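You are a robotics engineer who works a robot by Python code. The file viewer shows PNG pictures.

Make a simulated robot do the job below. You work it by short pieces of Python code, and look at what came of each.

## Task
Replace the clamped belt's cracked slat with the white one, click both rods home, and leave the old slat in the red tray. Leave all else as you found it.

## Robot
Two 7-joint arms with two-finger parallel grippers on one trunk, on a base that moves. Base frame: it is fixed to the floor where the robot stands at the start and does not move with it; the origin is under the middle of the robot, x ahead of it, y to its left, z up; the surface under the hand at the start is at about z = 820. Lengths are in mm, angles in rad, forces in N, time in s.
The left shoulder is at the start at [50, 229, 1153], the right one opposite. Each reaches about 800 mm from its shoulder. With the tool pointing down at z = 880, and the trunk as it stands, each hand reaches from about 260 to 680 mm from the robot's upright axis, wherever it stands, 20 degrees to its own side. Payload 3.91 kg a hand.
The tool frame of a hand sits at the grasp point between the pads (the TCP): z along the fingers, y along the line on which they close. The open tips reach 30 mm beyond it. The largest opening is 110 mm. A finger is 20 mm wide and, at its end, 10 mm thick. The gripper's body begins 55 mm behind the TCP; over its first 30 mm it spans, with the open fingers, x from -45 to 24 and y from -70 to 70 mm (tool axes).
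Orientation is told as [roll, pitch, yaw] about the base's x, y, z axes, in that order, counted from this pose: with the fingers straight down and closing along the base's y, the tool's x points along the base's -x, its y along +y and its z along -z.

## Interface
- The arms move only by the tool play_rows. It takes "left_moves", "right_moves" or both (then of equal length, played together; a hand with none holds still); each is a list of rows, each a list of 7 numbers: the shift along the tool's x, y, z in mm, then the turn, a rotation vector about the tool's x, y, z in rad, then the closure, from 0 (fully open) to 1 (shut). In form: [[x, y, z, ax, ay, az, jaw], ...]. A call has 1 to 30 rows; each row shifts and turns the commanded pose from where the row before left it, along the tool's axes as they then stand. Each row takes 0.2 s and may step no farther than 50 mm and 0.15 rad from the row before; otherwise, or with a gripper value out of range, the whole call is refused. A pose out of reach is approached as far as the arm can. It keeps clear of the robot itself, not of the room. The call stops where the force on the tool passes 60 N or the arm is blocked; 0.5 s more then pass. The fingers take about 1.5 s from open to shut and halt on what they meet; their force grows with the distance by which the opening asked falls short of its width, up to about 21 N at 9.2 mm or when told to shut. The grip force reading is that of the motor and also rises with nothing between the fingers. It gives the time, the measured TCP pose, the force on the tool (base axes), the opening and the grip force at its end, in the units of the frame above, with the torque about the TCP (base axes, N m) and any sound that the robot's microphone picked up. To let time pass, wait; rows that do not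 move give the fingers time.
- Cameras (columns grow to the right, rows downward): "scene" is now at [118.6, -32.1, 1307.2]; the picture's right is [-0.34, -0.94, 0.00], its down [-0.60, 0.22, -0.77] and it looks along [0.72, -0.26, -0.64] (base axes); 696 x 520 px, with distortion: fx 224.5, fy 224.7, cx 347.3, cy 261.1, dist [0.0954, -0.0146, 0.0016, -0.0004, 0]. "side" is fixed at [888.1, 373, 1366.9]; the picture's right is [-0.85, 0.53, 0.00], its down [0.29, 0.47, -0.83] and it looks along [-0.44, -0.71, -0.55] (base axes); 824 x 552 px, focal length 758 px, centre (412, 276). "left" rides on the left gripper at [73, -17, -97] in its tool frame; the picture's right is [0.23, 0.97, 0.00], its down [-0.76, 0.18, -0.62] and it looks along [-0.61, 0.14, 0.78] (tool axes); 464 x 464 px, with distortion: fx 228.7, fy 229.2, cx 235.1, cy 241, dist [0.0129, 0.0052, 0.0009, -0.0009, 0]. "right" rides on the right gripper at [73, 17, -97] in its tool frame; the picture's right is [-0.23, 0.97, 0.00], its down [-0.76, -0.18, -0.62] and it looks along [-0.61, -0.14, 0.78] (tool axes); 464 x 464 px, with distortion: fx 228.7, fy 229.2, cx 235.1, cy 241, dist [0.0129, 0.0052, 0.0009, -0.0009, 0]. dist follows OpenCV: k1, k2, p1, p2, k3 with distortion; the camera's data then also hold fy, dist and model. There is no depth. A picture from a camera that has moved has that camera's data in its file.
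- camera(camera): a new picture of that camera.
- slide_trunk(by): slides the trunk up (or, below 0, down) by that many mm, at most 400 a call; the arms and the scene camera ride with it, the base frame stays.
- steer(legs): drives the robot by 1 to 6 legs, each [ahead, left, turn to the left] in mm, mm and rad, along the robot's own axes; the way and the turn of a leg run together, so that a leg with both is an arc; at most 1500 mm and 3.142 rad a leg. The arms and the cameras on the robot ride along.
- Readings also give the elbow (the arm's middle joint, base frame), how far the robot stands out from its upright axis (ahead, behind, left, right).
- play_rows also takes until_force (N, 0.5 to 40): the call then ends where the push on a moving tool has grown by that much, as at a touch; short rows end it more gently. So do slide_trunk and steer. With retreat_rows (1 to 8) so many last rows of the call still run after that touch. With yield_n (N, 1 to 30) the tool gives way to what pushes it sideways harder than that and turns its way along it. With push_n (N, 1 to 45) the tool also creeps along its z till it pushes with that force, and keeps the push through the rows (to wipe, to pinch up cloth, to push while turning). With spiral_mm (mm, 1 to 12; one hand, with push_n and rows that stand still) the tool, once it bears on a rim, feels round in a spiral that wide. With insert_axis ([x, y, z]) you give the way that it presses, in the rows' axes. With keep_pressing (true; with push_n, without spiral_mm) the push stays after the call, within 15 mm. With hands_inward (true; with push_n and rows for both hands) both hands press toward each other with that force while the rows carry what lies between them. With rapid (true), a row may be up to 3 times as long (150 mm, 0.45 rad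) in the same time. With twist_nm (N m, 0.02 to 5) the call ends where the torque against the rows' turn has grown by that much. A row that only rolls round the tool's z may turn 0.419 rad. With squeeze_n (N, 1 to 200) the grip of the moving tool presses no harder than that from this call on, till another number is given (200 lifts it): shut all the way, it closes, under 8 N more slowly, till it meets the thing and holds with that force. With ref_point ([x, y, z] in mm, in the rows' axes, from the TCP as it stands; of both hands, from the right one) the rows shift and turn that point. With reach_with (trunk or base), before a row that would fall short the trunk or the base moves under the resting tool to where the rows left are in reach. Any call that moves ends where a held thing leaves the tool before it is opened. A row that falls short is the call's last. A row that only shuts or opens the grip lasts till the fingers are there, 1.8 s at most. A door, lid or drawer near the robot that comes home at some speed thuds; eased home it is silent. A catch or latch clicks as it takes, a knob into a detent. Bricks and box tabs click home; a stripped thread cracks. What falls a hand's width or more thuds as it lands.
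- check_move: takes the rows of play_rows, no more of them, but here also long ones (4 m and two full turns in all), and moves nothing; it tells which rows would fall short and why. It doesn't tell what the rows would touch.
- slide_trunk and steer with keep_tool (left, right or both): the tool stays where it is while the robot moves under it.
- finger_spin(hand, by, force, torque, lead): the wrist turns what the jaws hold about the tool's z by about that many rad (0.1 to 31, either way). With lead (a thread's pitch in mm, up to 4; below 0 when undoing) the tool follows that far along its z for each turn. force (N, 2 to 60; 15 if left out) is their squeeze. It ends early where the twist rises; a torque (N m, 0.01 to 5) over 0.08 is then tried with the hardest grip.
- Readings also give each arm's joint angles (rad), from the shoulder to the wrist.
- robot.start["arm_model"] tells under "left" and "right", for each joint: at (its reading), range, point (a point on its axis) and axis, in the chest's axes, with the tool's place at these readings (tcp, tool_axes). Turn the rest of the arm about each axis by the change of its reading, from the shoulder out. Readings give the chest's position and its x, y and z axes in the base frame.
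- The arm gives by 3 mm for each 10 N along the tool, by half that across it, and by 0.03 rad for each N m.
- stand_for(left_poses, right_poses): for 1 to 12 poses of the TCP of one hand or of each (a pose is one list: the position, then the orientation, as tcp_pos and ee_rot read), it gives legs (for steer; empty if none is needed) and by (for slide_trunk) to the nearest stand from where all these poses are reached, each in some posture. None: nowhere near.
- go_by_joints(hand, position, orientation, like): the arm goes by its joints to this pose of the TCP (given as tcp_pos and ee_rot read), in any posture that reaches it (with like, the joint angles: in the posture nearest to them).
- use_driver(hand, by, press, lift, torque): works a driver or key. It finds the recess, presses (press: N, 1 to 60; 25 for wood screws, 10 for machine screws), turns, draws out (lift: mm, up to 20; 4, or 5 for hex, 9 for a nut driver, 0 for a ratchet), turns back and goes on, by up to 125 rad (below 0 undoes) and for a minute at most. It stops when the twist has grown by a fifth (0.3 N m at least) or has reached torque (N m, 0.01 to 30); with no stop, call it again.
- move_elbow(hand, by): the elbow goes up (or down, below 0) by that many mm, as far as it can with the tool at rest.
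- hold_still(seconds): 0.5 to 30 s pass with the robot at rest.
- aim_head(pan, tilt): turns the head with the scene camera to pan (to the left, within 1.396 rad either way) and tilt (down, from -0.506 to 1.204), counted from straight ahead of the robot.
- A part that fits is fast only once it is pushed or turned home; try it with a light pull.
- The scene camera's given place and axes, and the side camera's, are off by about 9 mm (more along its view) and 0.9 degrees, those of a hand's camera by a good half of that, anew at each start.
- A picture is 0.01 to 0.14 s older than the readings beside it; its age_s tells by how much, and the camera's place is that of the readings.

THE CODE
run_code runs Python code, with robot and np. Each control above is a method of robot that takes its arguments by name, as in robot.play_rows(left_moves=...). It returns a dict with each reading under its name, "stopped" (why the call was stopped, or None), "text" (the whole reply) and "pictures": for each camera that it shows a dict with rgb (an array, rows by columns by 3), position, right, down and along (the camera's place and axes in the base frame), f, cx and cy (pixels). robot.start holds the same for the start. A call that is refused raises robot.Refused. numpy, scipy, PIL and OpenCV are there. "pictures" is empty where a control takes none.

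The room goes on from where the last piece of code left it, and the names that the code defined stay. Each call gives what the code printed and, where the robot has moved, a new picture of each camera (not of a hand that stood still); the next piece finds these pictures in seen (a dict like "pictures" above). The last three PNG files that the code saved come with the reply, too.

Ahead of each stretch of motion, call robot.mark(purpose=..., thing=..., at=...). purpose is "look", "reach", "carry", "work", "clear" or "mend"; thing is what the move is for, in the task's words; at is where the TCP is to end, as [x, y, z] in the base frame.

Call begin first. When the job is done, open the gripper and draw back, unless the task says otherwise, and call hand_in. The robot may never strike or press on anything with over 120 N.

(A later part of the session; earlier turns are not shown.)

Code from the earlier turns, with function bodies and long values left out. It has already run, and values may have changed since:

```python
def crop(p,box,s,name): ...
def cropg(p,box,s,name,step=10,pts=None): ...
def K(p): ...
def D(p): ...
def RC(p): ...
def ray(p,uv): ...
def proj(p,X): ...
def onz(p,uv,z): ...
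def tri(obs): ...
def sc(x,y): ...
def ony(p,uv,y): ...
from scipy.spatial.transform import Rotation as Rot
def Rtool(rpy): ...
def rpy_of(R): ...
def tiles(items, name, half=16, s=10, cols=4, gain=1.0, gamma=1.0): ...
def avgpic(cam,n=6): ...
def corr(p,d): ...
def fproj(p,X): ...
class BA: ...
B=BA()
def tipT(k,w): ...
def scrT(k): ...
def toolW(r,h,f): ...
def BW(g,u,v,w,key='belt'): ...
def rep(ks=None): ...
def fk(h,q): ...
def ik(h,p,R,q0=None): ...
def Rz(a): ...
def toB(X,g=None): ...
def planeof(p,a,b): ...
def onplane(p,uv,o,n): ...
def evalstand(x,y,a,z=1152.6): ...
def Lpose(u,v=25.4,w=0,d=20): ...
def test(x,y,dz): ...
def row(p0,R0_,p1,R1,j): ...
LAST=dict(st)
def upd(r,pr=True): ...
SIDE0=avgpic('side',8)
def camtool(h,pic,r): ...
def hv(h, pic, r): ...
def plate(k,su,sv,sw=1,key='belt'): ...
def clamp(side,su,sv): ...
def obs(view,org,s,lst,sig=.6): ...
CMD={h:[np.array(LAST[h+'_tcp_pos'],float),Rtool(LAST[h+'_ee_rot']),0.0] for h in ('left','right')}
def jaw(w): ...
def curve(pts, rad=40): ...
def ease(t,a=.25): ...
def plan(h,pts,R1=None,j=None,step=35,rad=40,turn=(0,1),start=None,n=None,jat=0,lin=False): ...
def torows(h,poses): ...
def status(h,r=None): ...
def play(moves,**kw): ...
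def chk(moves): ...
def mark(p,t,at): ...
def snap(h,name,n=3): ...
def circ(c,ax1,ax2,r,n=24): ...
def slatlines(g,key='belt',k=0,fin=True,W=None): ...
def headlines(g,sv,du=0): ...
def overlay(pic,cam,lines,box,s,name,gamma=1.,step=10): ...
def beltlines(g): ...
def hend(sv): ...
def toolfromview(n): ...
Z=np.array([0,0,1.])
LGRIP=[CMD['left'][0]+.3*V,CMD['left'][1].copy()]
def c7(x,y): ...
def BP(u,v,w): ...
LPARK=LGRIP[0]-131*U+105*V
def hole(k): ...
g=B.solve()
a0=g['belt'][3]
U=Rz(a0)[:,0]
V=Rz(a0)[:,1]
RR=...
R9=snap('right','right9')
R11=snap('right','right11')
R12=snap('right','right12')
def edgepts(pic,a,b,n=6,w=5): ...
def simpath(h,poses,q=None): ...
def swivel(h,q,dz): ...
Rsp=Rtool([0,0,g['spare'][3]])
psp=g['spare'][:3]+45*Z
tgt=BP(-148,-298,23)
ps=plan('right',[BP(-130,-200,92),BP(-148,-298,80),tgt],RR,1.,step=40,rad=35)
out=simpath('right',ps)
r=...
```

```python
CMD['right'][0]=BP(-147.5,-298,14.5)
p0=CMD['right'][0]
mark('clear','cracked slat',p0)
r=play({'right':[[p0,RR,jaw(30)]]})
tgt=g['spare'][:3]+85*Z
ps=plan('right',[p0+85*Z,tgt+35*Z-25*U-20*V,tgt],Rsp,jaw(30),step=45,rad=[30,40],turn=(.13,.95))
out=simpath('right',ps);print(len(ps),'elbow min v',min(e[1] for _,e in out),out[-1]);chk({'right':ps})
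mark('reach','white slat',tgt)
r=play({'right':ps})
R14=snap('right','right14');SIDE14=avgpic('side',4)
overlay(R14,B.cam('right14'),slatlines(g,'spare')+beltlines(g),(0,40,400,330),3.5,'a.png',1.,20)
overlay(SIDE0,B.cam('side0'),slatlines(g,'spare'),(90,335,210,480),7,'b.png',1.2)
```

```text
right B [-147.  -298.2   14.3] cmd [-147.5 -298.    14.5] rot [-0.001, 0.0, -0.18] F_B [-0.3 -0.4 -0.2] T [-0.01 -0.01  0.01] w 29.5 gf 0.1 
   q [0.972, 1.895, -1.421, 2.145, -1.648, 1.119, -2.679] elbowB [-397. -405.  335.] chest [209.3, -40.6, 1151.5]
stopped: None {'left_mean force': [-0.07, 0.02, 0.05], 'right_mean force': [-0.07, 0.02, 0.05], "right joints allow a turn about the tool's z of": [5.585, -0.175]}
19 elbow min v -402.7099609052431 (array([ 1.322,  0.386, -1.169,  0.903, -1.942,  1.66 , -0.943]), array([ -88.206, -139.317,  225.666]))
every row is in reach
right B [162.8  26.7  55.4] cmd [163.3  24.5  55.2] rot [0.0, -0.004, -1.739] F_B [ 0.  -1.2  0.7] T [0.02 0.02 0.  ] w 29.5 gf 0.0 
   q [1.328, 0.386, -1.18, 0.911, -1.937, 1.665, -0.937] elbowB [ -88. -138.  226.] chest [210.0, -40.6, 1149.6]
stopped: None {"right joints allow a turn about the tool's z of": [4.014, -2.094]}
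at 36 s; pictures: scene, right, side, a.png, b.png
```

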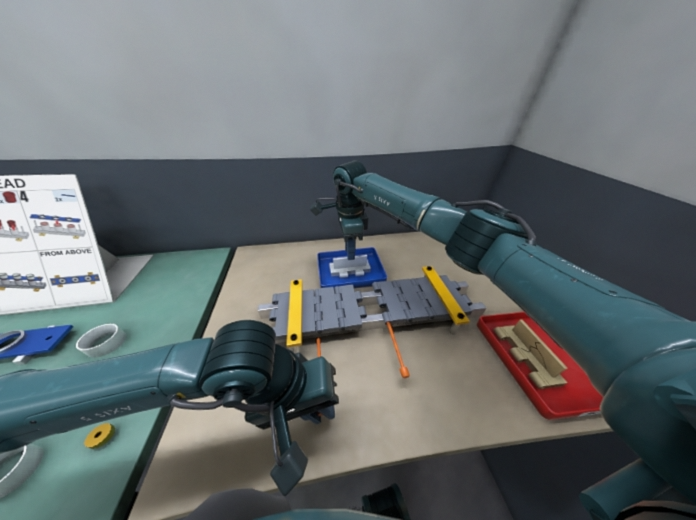

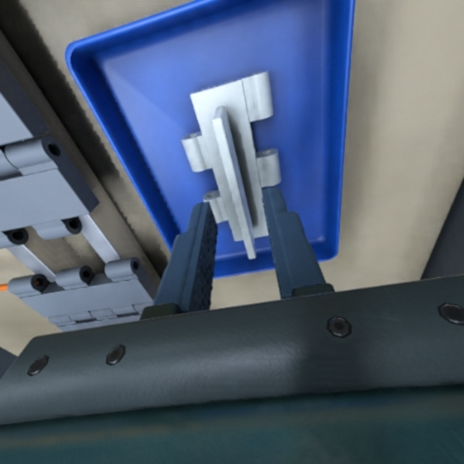

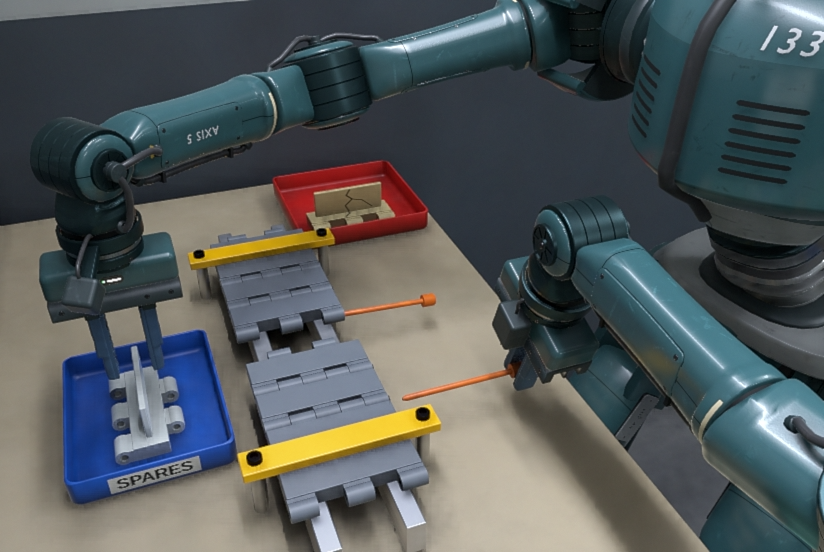

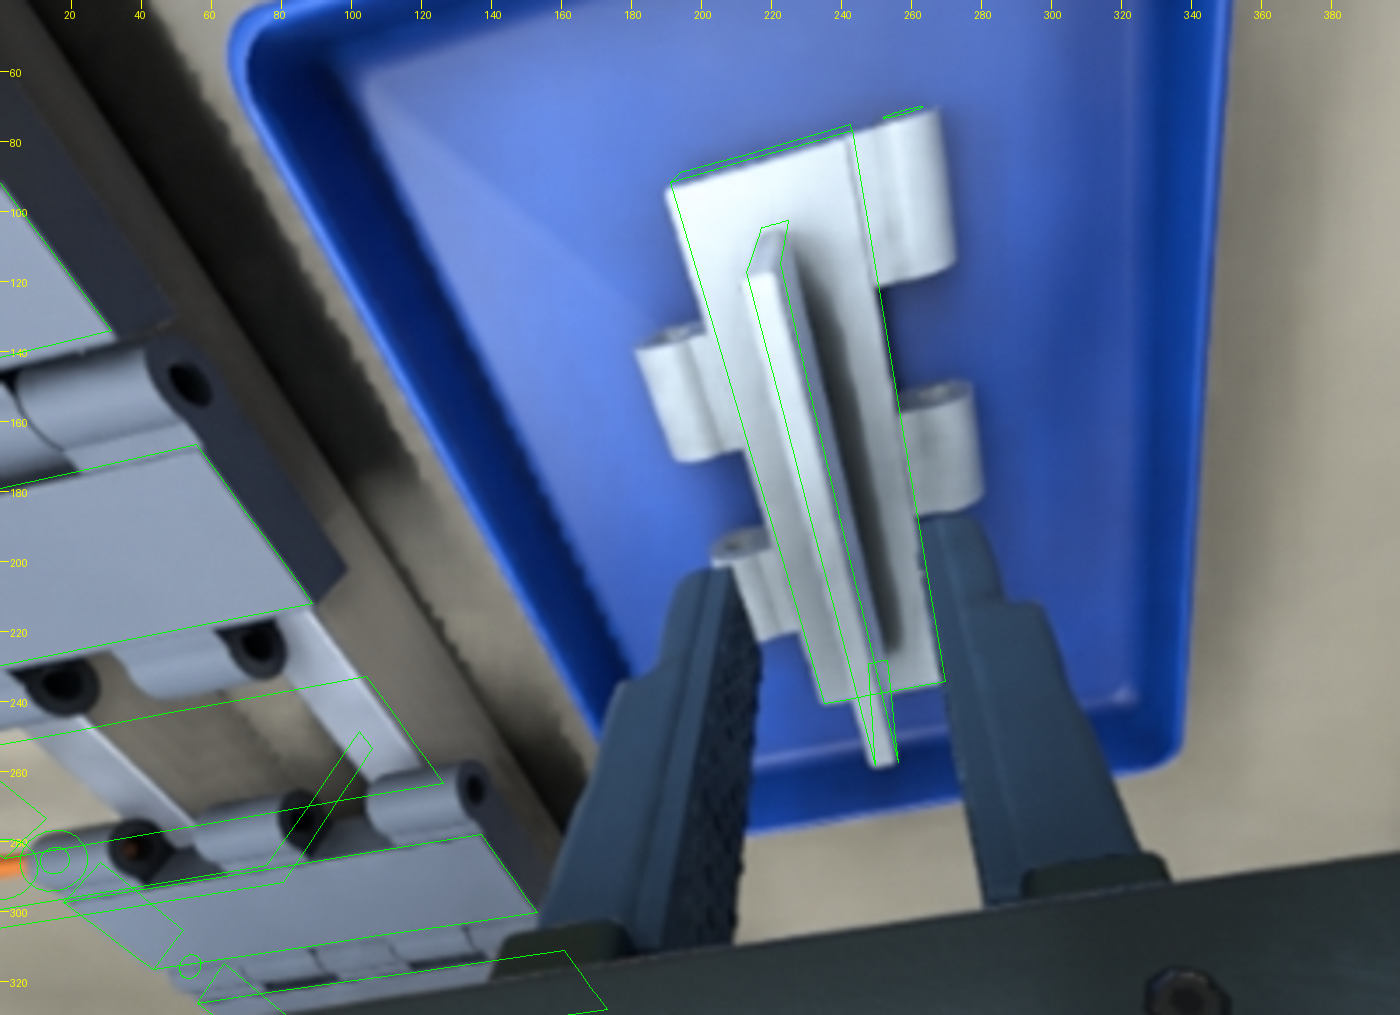

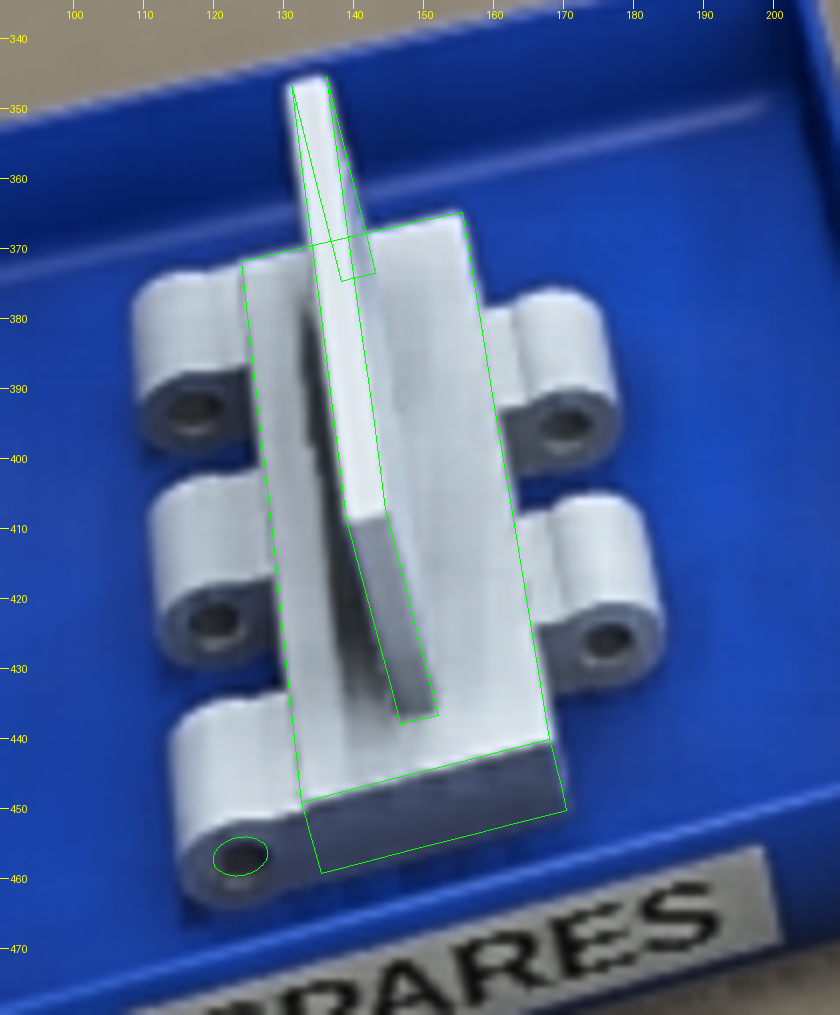

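```python
sp=lambda *a:plate(0,*a,key='spare')
obs('right14',(0,40),3.5,[(sp(-1,-1),(665,189)),(sp(-1,1),(849,137)),(sp(1,-1),(820,704)),(sp(1,1),(942,683)),('spL',(759,276)),('spR',(883,766)),(plate(1,1,-1),(313,605)),(plate(1,1,1),(198,448)),(plate(1,1,-1,-1),(347,568)),(plate(-1,1,1),(481,835))],.6)
obs('side0',(90,335),7,[(sp(-1,-1),(550,739)),(sp(-1,1),(303,801)),(sp(1,-1),(463,210)),(sp(1,1),(241,260)),(sp(-1,-1,-1),(566,811)),('spL',(367,517)),('spR',(307,79)),(lambda g:BW(g,-g['dim'][1],g['dim'][0]/2,0,'spare'),(242,858))],.5)
B.add('old11',g['belt'],np.array([1,1,.3,.01]))
obs('right11',(80,40),4,[(plate(0,-1,-1,key='old11'),(388,237)),(plate(0,-1,1,key='old11'),(657,154)),(lambda g:BW(g,-g['fin'][0],0,g['fin'][1],'old11'),(519,374.5)),
  (plate(1,-1,-1),(829,120)),(plate(1,-1,1),(1133,27)),(plate(1,1,-1),(882,884)),(plate(-1,1,-1),(380,966)),(plate(-2,1,-1),(155,1003)),(plate(-1,-1,-1),(10,343))],.6)
g=B.solve();rep(['belt','dim','fin','spare','old11']);a0=g['belt'][3]
p11,Q11=toolfromview('right11');print('tool11',toB(p11),rpy_of(Q11),'slat',toB(g['old11'][:3]),'slat in tool',Q11.T@(g['old11'][:3]-p11))
p,R=toolfromview('right14');print(toB(p),rpy_of(R),toB(CMD['right'][0]),rpy_of(CMD['right'][1]))
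d=p-CMD['right'][0]
if np.linalg.norm(d)<4:
    CMD['right'][0]=p;CMD['right'][1]=Rtool([0,0,rpy_of(R)[2]])
    Rsp=Rtool([0,0,g['spare'][3]]);tgt=g['spare'][:3]+45*Z
    ps=plan('right',[tgt],Rsp,None,step=18);ps.append([tgt,Rsp,1.0])
    mark('reach','white slat',tgt);r=play({'right':ps})
    R15=snap('right','right15')
    a=np.concatenate([R11['rgb'][50:280,150:310],R15['rgb'][50:280,150:310]],1);cropg(a,(0,0,320,230),4,'a.png')
```

```text
cost 168.35314732108554 nobs 167
  res side0 headR [-1.41   0.607]
  res side0 headL [-1.705  0.704]
belt [ 658.563 -248.632  860.809   -0.186] +- [0.273 0.257 0.548 0.001]
dim [50.752 59.619  6.93 ] +- [0.081 0.122 0.145]
fin [49.486 44.778  2.5  ] +- [0.196 0.31  1.   ]
spare [ 823.097 -254.72   831.256   -1.745] +- [0.409 0.415 0.736 0.002]
old11 [ 657.941 -248.133  861.021   -0.176] +- [0.317 0.435 0.293 0.007]
tool11 [ 0.011 -0.127 45.894] [-0.     0.001 -0.181] slat [-0.703  0.375  0.212] slat in tool [ 0.645  0.507 45.683]
[163.42   26.652  56.433] [ 0.    -0.008 -1.739] [163.361  24.629  55.401] [ 0.     0.    -1.745]
right B [161.2  24.2  15.5] cmd [162.8  24.5  15.4] rot [0.001, 0.001, -1.746] F_B [-0.3  1.3 -0.2] T [-0.05 -0.03 -0.03] w 5.7 gf 20.4 
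   q [1.265, 0.386, -1.194, 0.892, -1.95, 1.583, -0.944] elbowB [ -91. -139.  208.] chest [209.9, -40.6, 1149.6]
stopped: None {"right joints allow a turn about the tool's z of": [4.014, -2.094]}
at 37 s; pictures: scene, right, side, a.png
```

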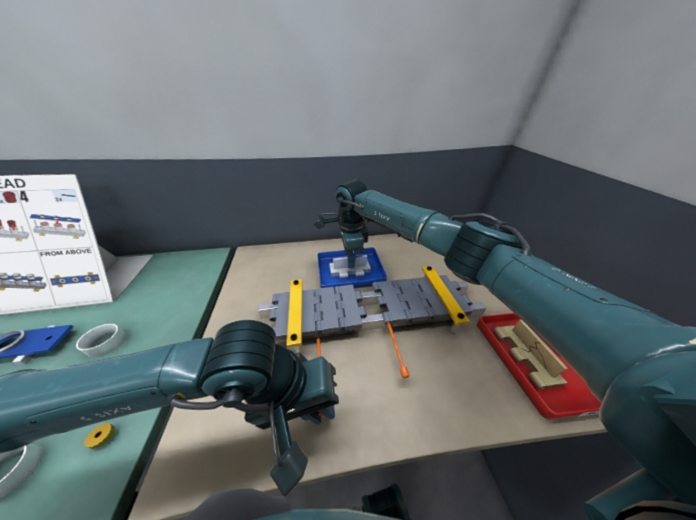

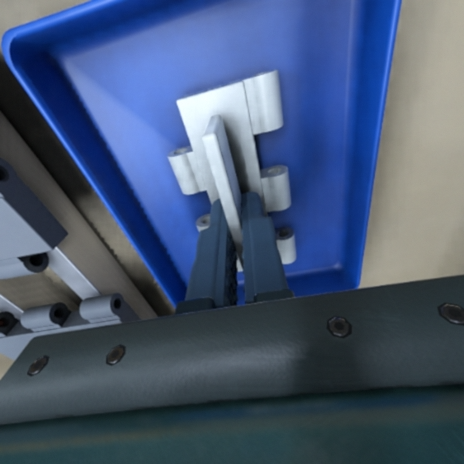

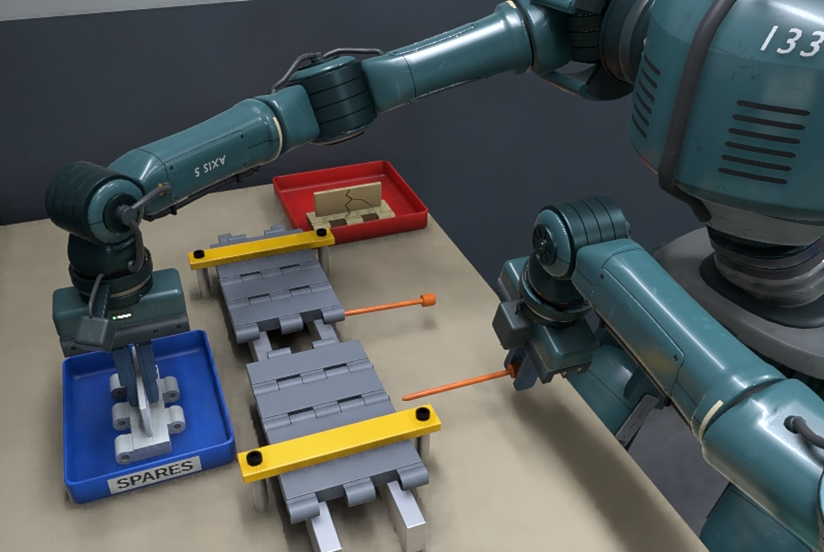

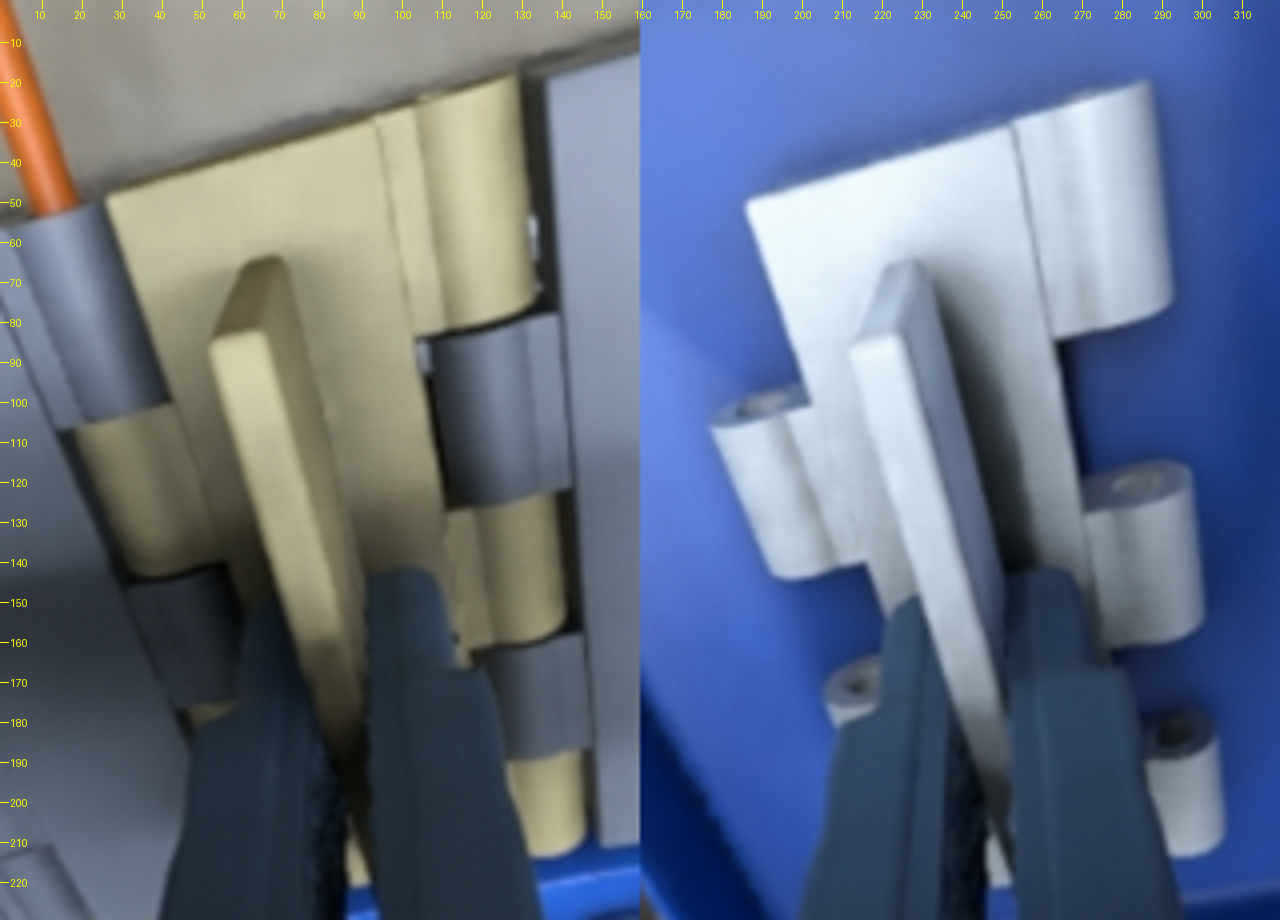

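```python
RR=Rtool([0,0,a0]);p0=CMD['right'][0]
ps=plan('right',[p0+80*Z,BP(0,0,100),BP(0,0,66)],RR,1.,step=40,rad=[35,25],turn=(.14,.9))
print(len(ps));chk({'right':ps})
mark('carry','white slat',BP(0,0,45))
r=play({'right':ps})
R16=snap('right','right16')
a=np.concatenate([R12['rgb'][30:290,110:380],R16['rgb'][30:290,110:380]],1);cropg(a,(0,0,540,260),2.6,'b.png',20)
overlay(R16,B.cam('right16'),sum([slatlines(g,k=k,fin=False) for k in (-3,-2,-1,1,2,3)],[]),(80,20,420,300),4,'a.png',.9)
```

```text
20
every row is in reach
right B [-0.5  0.  66.1] cmd [ 0.  0. 66.] rot [0.003, 0.0, -0.185] F_B [ 0.7  0.3 -1.3] T [ 0.02  0.   -0.03] w 5.9 gf 21.0 
   q [1.204, 0.819, -1.21, 1.847, -1.785, 1.717, -1.991] elbowB [-141. -264.  215.] chest [209.9, -40.7, 1149.8]
stopped: None {"right joints allow a turn about the tool's z of": [5.061, -1.047]}
at 42 s; pictures: scene, right, side, b.png, a.png
```

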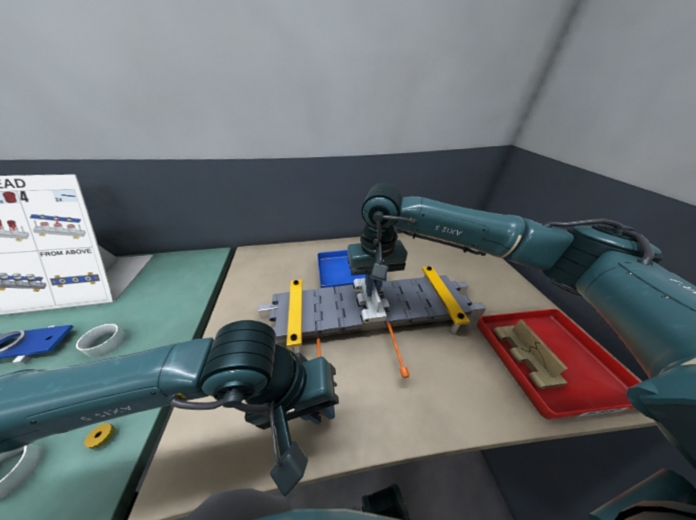

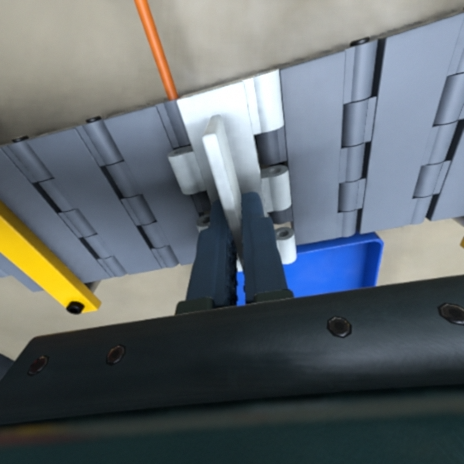

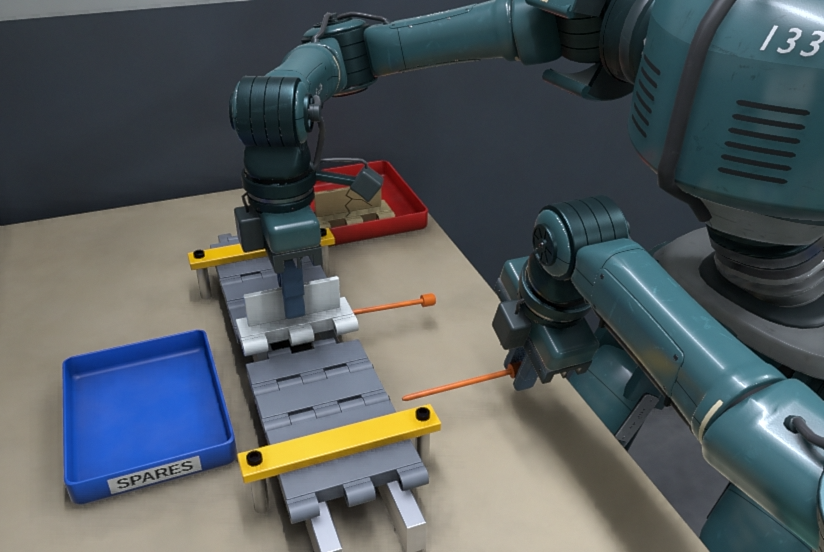

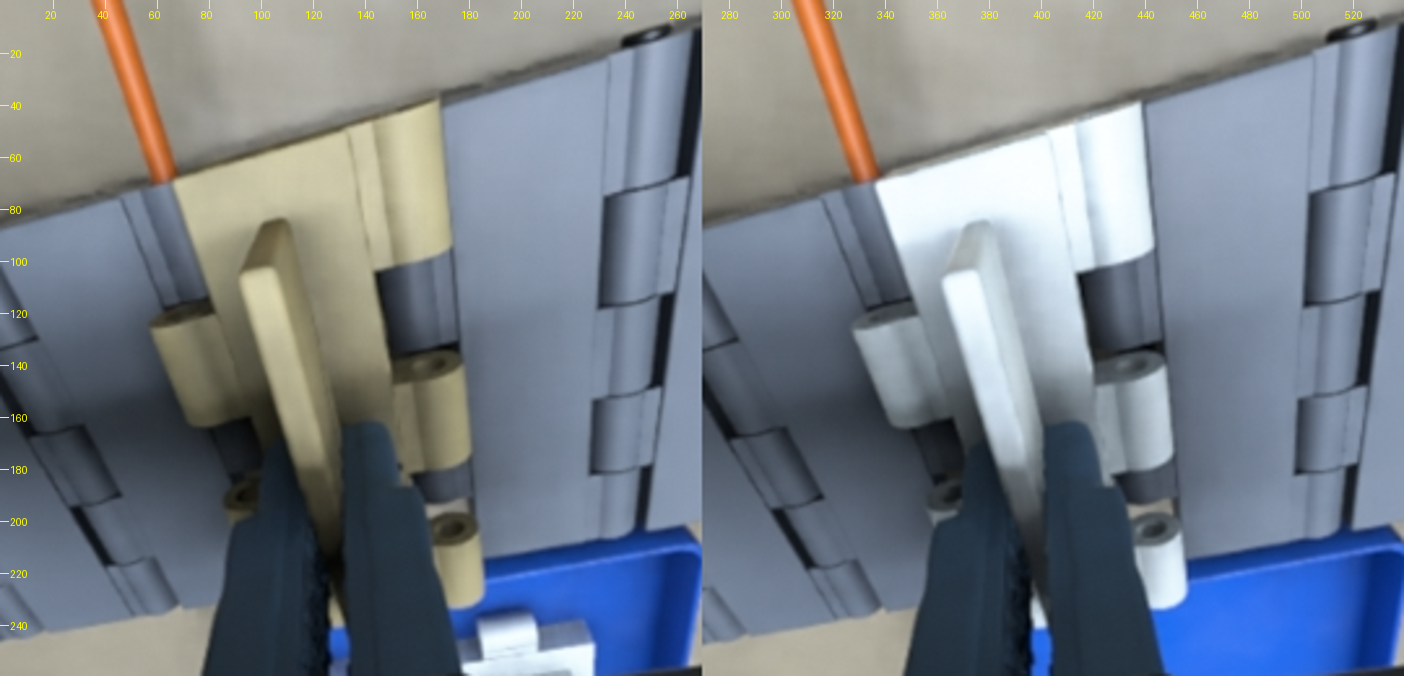

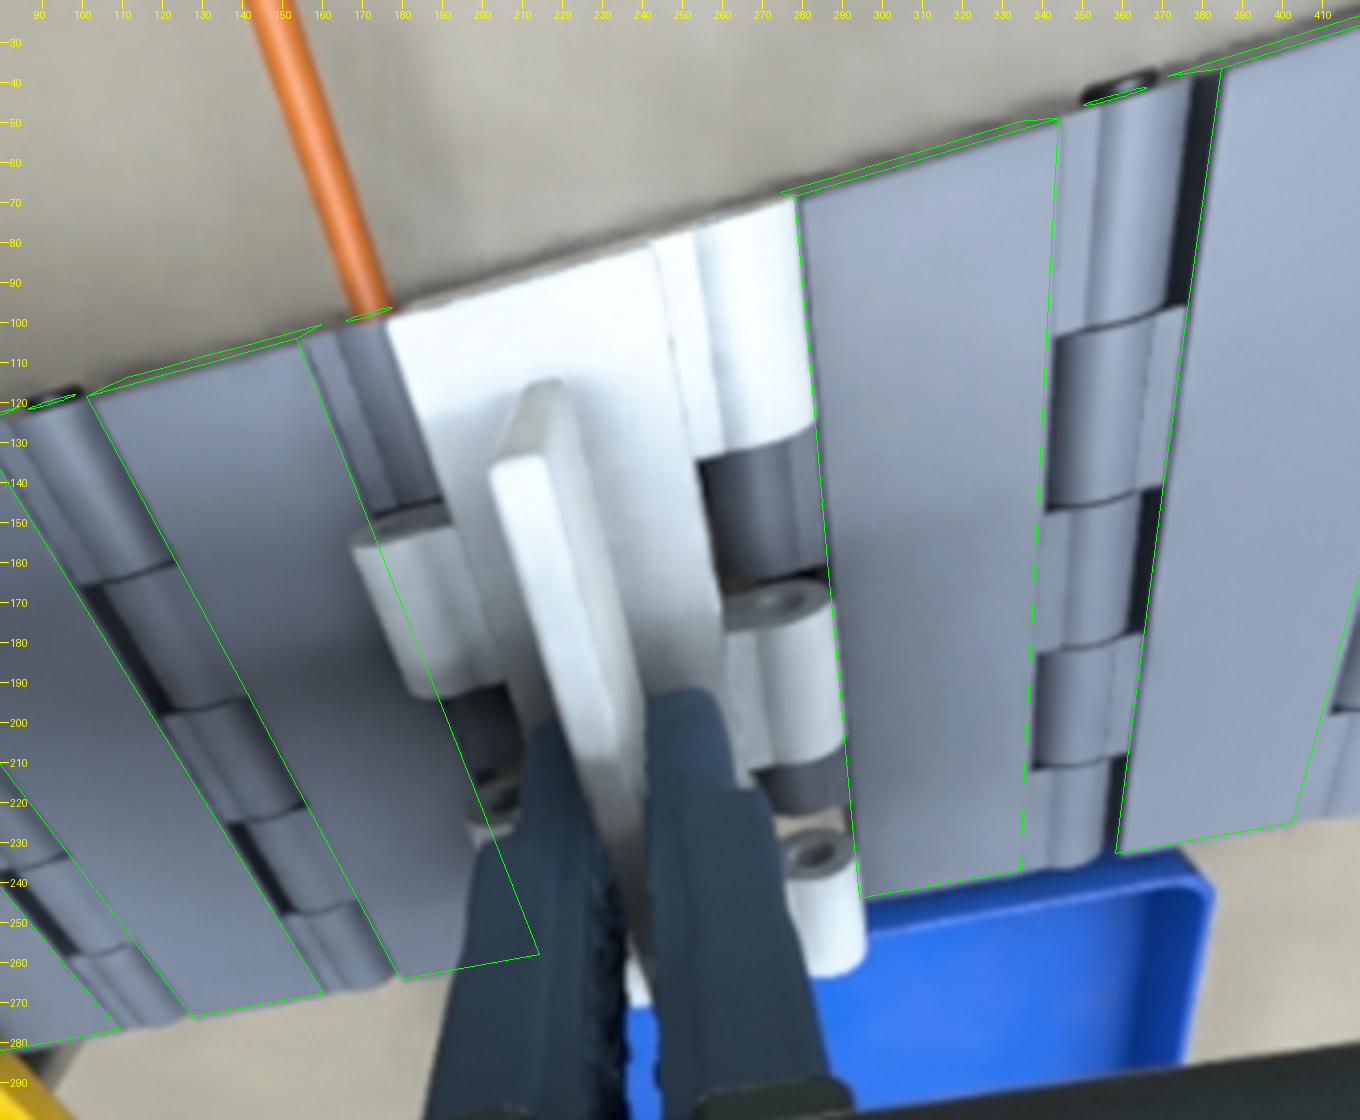

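```python
obs('right16',(80,20),4,[(plate(1,-1,-1),(802,198)),(plate(1,-1,1),(1060,118)),(plate(2,-1,-1),(1222,72)),(plate(-1,-1,-1),(88,397)),(plate(-1,1,-1),(400,979)),(plate(-2,1,-1),(192,1017)),(plate(2,1,-1),(1118,852)),(plate(-1,-1,1),(297,340))],.6)
g=B.solve();a0=g['belt'][3]
p11,Q11=toolfromview('right11');inT=Q11.T@(g['old11'][:3]-p11)+[-.45,0,0]
p,R=toolfromview('right16');e=toB(p+R@inT);print(toB(p),rpy_of(R),'slat at',e,'old',toB(g['old11'][:3]))
if np.linalg.norm(e[:2])<2:
    p0=CMD['right'][0]-e[0]*U-e[1]*V
    ps=[[p0-d*Z,RR,1.] for d in (3,6,9,13,17,20,22,23.5)]
    r=play({'right':ps},until_force=5)
    R17=snap('right','right17');SIDE17=avgpic('side',4)
    a=np.concatenate([R11['rgb'][40:290,130:310],R17['rgb'][40:290,130:310]],1);cropg(a,(0,0,360,250),3.8,'a.png',20)
    overlay(SIDE17,B.cam('side0'),slatlines(g),(230,260,450,380),5,'b.png',1.)
```

```text
cost 176.75922075551748 nobs 175
  res side0 headR [-1.434  0.622]
  res side0 headL [-1.726  0.726]
  res Tleft 1(663,208) [-1.405 -0.562]
[-0.601 -0.369 66.369] [ 0.004  0.002 -0.182] slat at [-0.938  0.286 20.723] old [-0.715  0.361  0.24 ]
right B [-0.3  0.1 45.8] cmd [-0.3  0.1 45.8] rot [0.003, 0.0, -0.185] F_B [-0.5  1.3  0.6] T [ 0.   -0.07 -0.05] w 5.9 gf 20.9 
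   q [1.171, 0.817, -1.229, 1.833, -1.819, 1.677, -2.0] elbowB [-139. -267.  207.] chest [209.8, -40.7, 1149.8]
stopped: stopped in row 8 (right hand): the force on the tool changed by as much as was asked; the commanded pose now lies on the row's line, as far along as the tool got {"right joints allow a turn about the tool's z of": [5.061, -1.047], 'stopped in row 8 (right hand)': "the force on the tool changed by as much as was asked; the commanded pose now lies on the row's line, as far along as the tool got"}
at 44 s; pictures: scene, right, side, a.png, b.png
```

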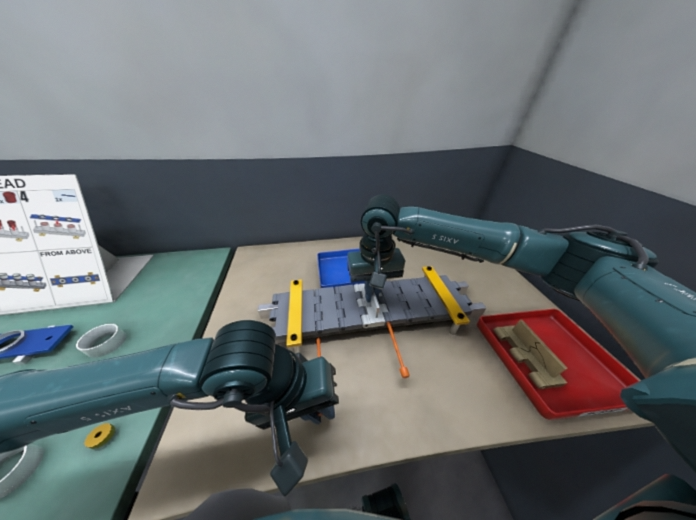

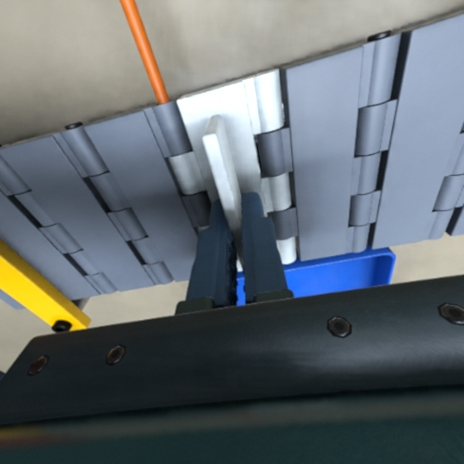

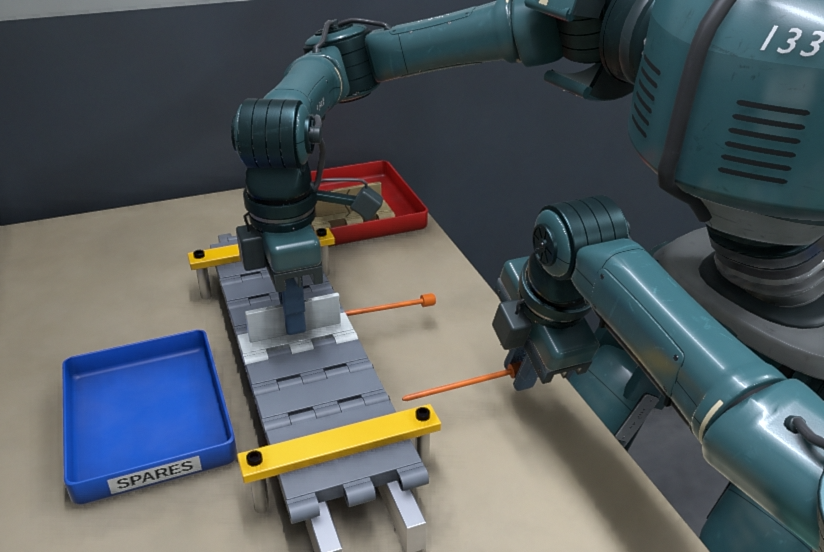

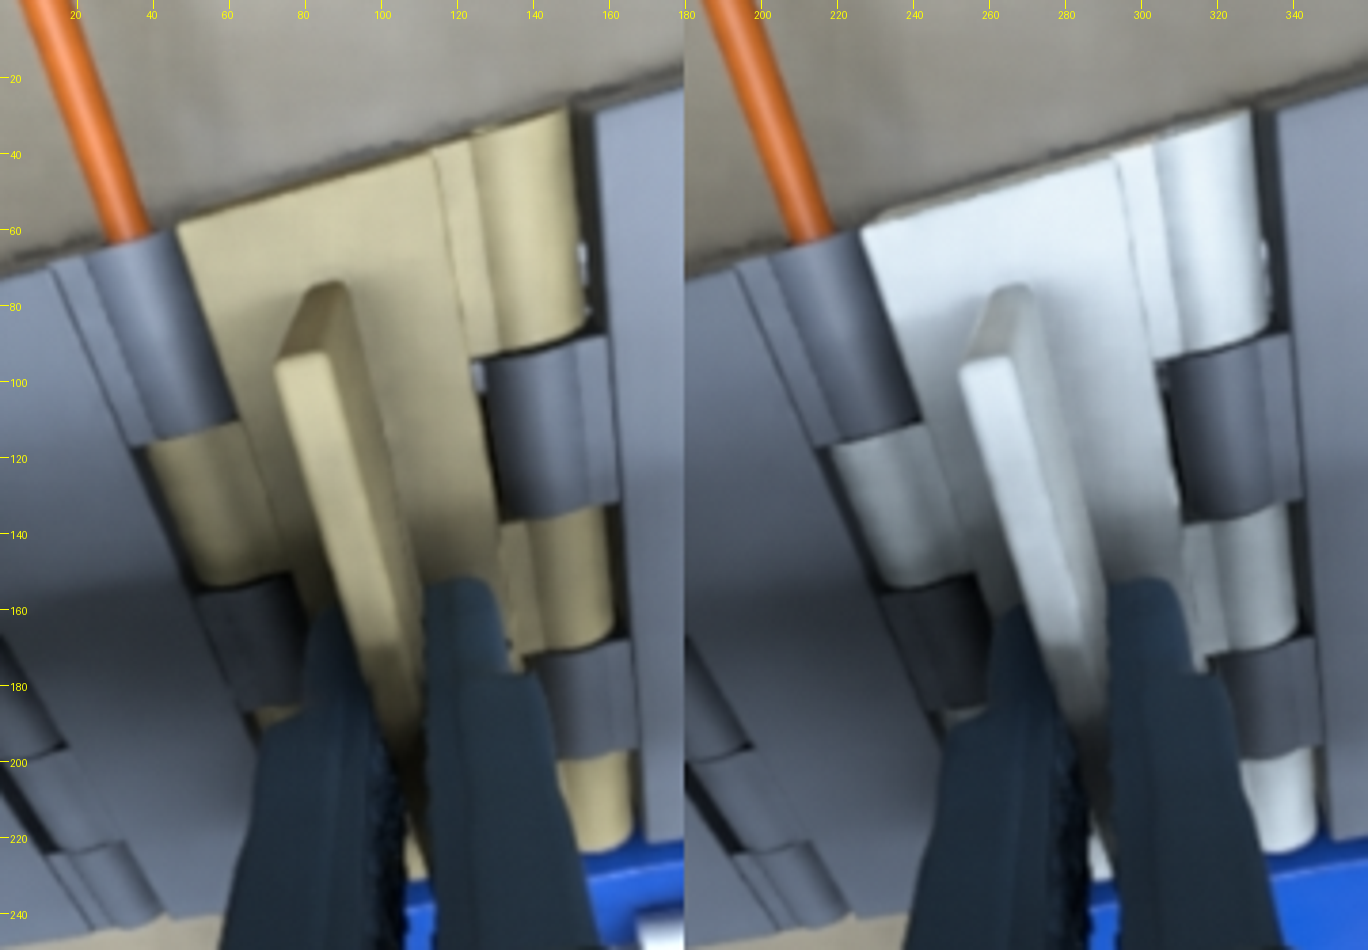

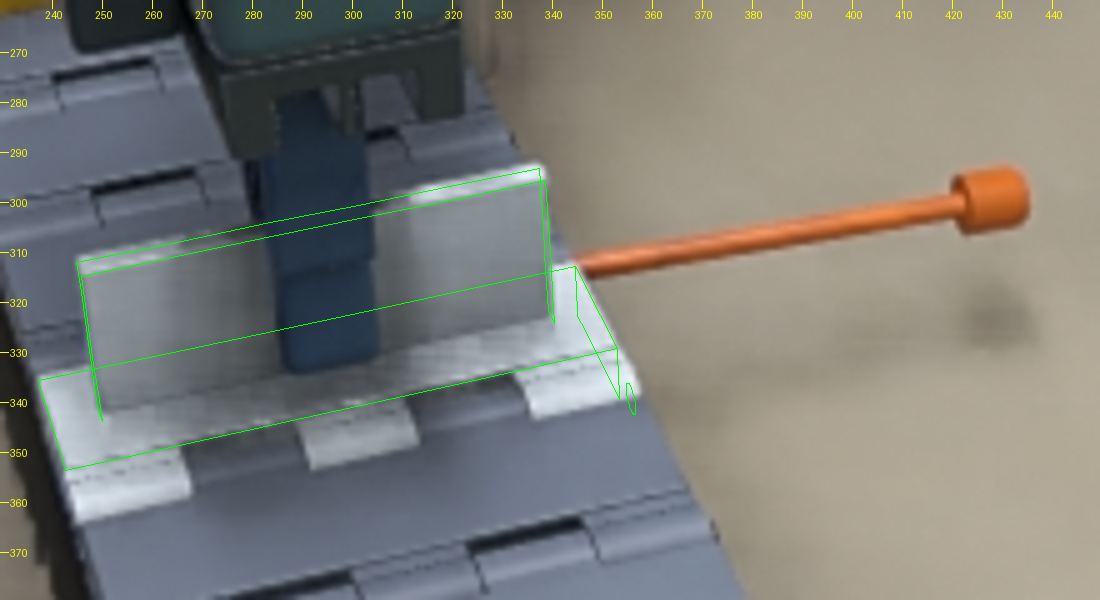

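```python
Sx=B.cam('side0')
he,e=tri([(Sx,(230+1019/5-.5,260+196/5-.5)),(B.cam('right10'),(239,210.3))]);print('head end',toB(he),e)
hb=toB(he);tilt=-hb[2]/(-50-hb[0]);print(tilt)
CMD['right'][0]=BP(-0.1,-0.2,45.7)
p0=CMD['right'][0]
mark('clear','white slat',p0)
r=play({'right':[[p0,RR,jaw(30)]]})
PIV=BP(-50,-25.4,0)
def rodpose(u,t,up=0,dv=0):
    Q=Rot.from_rotvec(-t*V).as_matrix();return [PIV+Q@((u+50)*U+(18+up)*Z)+dv*V,Q@RR]
pg,Rg=rodpose(hb[0]+2.5,tilt,0,hb[1]+25.4);print(toB(pg))
ps=plan('right',[BP(-25,0,72),BP(-95,0,78),pg+50*Z+6*U,pg],Rg,jaw(30),step=38,rad=25)
chk({'right':ps})
mark('reach','right rod',pg);r=play({'right':ps})
R18=snap('right','right18');SIDE18=avgpic('side',4)
a=np.concatenate([R9['rgb'][170:310,170:310],R18['rgb'][170:310,170:310]],1);cropg(a,(0,0,280,140),4.5,'a.png',20)
overlay(SIDE18,B.cam('side0'),slatlines(g),(230,260,460,380),5,'b.png',1.)
```

```text
head end [-170.529  -25.333   -6.924] [0.2, 0.2]
0.057446673447236904
right B [-0.  -2.4 43.8] cmd [-0.1 -0.2 45.7] rot [0.003, 0.0, -0.185] F_B [ 0.3  0.4 -0.2] T [0.03 0.01 0.02] w 29.7 gf 0.1 
   q [1.169, 0.82, -1.229, 1.834, -1.819, 1.677, -2.0] elbowB [-139. -267.  207.] chest [209.9, -40.7, 1149.8]
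stopped: None {'left_mean force': [0.17, -0.21, 0.07], 'right_mean force': [0.01, 0.23, -0.04], "right joints allow a turn about the tool's z of": [5.061, -1.047]}
[-168.868  -25.398   11.194]
every row is in reach
right B [-167.7  -25.6    9.7] cmd [-168.9  -25.4   11.2] rot [-0.003, -0.055, -0.187] F_B [ 0.4  0.1 -0.2] T [ 0.02  0.   -0.02] w 29.7 gf 0.0 
   q [0.948, 1.063, -1.319, 2.475, -2.044, 1.614, -1.593] elbowB [-204. -328.  194.] chest [209.9, -40.7, 1149.9]
stopped: None {"right joints allow a turn about the tool's z of": [4.712, -1.396]}
at 47 s; pictures: scene, right, side, a.png, b.png
```

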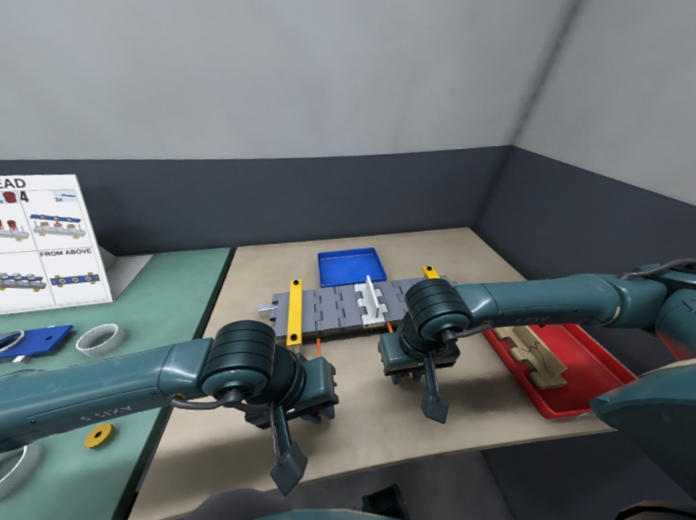

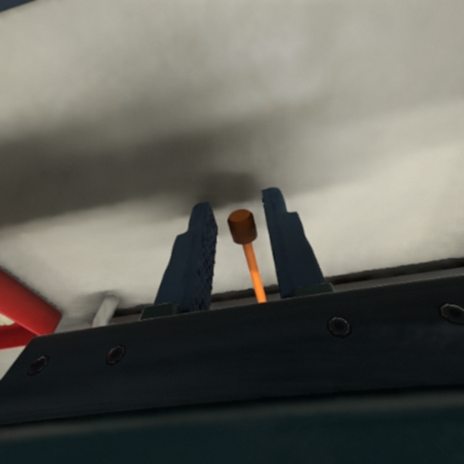

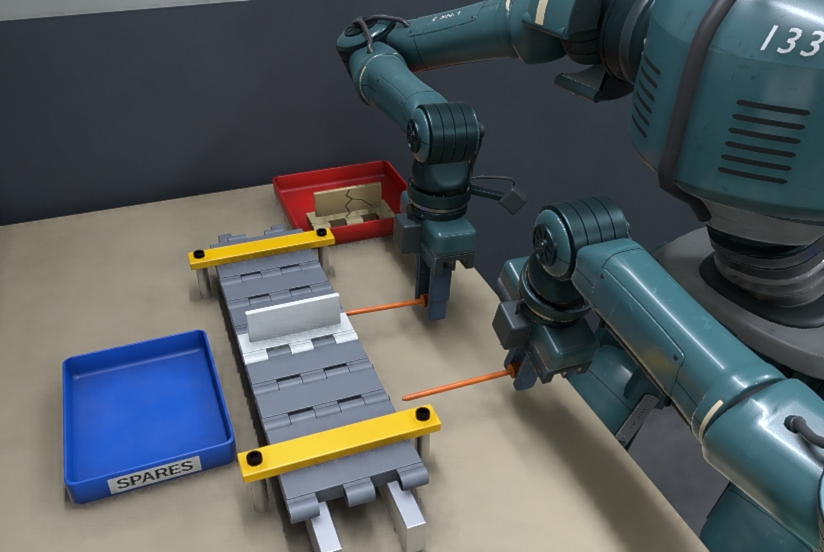

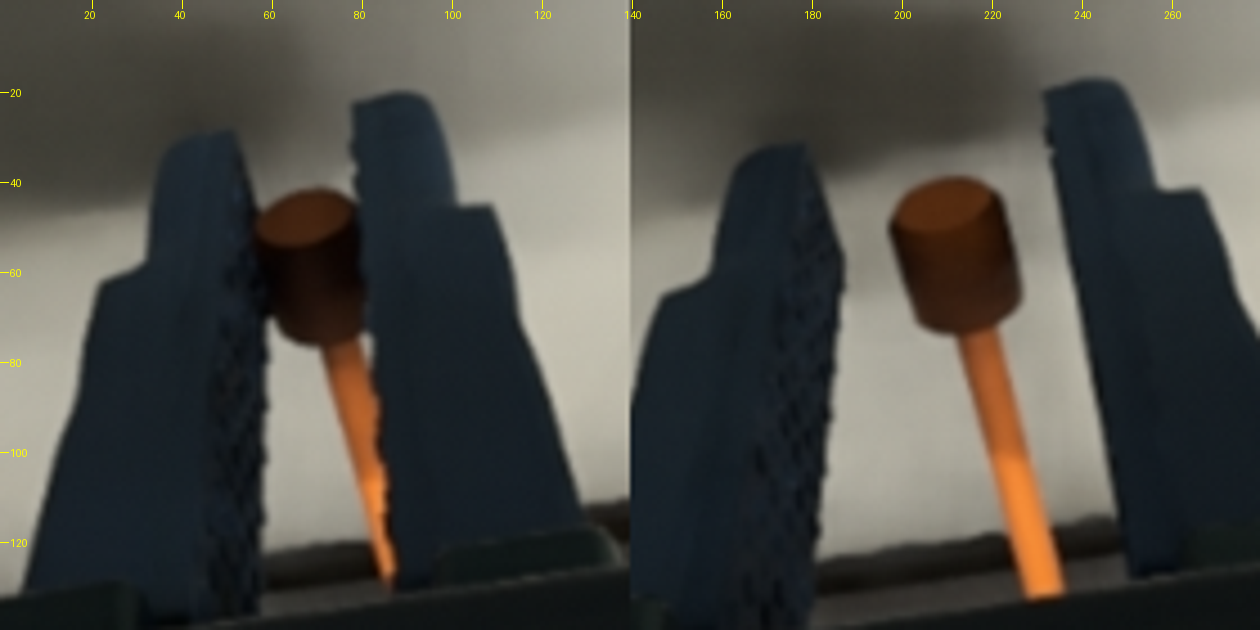

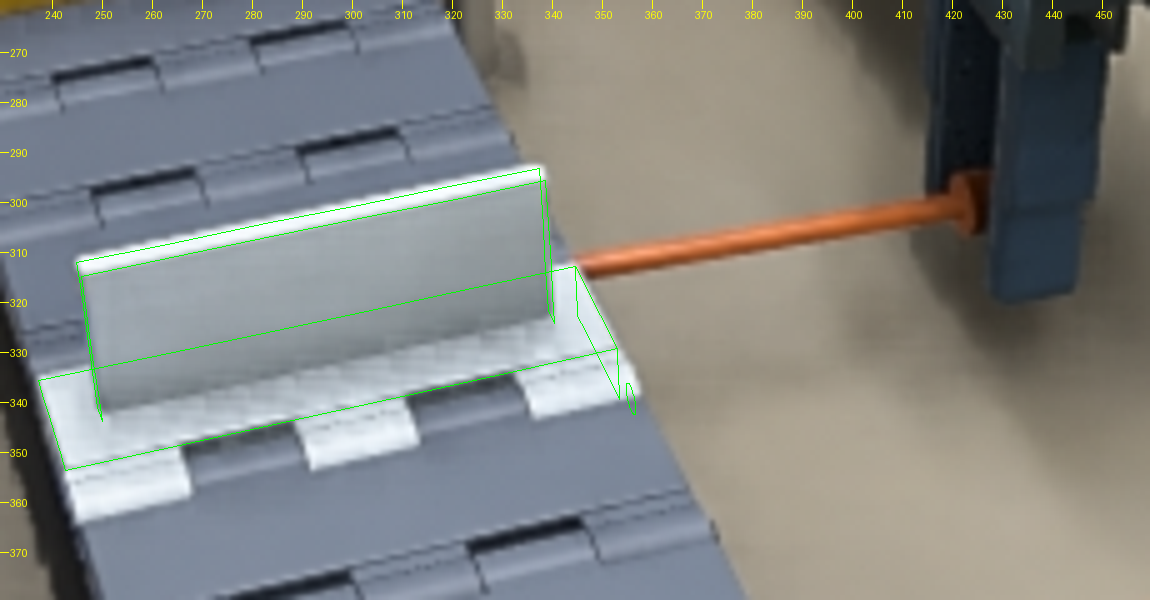

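```python
pg2=pg-1.6*U+.9*V
r=play({'right':[[pg2,Rg,1.],[pg2,Rg,1.]]})
CMD['right'][0]=CMD['right'][0]-.7*V+1.0*U   # true place, from the picture
u0=hb[0]+2.5-.6
ps=[rodpose(u0+.5,tilt*.45)+[1.],rodpose(u0+2,0)+[1.]]+[rodpose(u,0)+[1.] for u in (u0+6,u0+12,u0+22,u0+32)]
mark('work','right rod',BP(-72.5,-25.4,18))
r=play({'right':ps},until_force=8)
R19=snap('right','right19');SIDE19=avgpic('side',4)
a=np.concatenate([R9['rgb'][170:310,170:310],R19['rgb'][170:310,170:310]],1);cropg(a,(0,0,280,140),4.5,'a.png',20)
overlay(SIDE19,B.cam('side0'),slatlines(g),(230,260,460,380),5,'b.png',1.)
```

```text
right B [-170.8  -25.6   10.7] cmd [-170.5  -24.5   11.2] rot [-0.003, -0.055, -0.187] F_B [ 0.3 -1.3  0.3] T [-0.01  0.01 -0.04] w 13.9 gf 21.6 
   q [0.946, 1.056, -1.319, 2.478, -2.046, 1.62, -1.585] elbowB [-202. -325.  195.] chest [209.9, -40.8, 1149.8]
stopped: None {"right joints allow a turn about the tool's z of": [4.712, -1.396]}
right B [-138.   -25.8   17.9] cmd [-136.6  -25.4   18. ] rot [0.0, -0.003, -0.184] F_B [ 0.3 -0.7 -1. ] T [-0.    0.02  0.01] w 13.8 gf 21.0 
   q [0.993, 1.038, -1.274, 2.351, -1.922, 1.621, -1.696] elbowB [-195. -319.  199.] chest [209.8, -40.7, 1149.9]
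stopped: None {"right joints allow a turn about the tool's z of": [4.887, -1.222]}
at 50 s; pictures: scene, right, side, a.png, b.png
```

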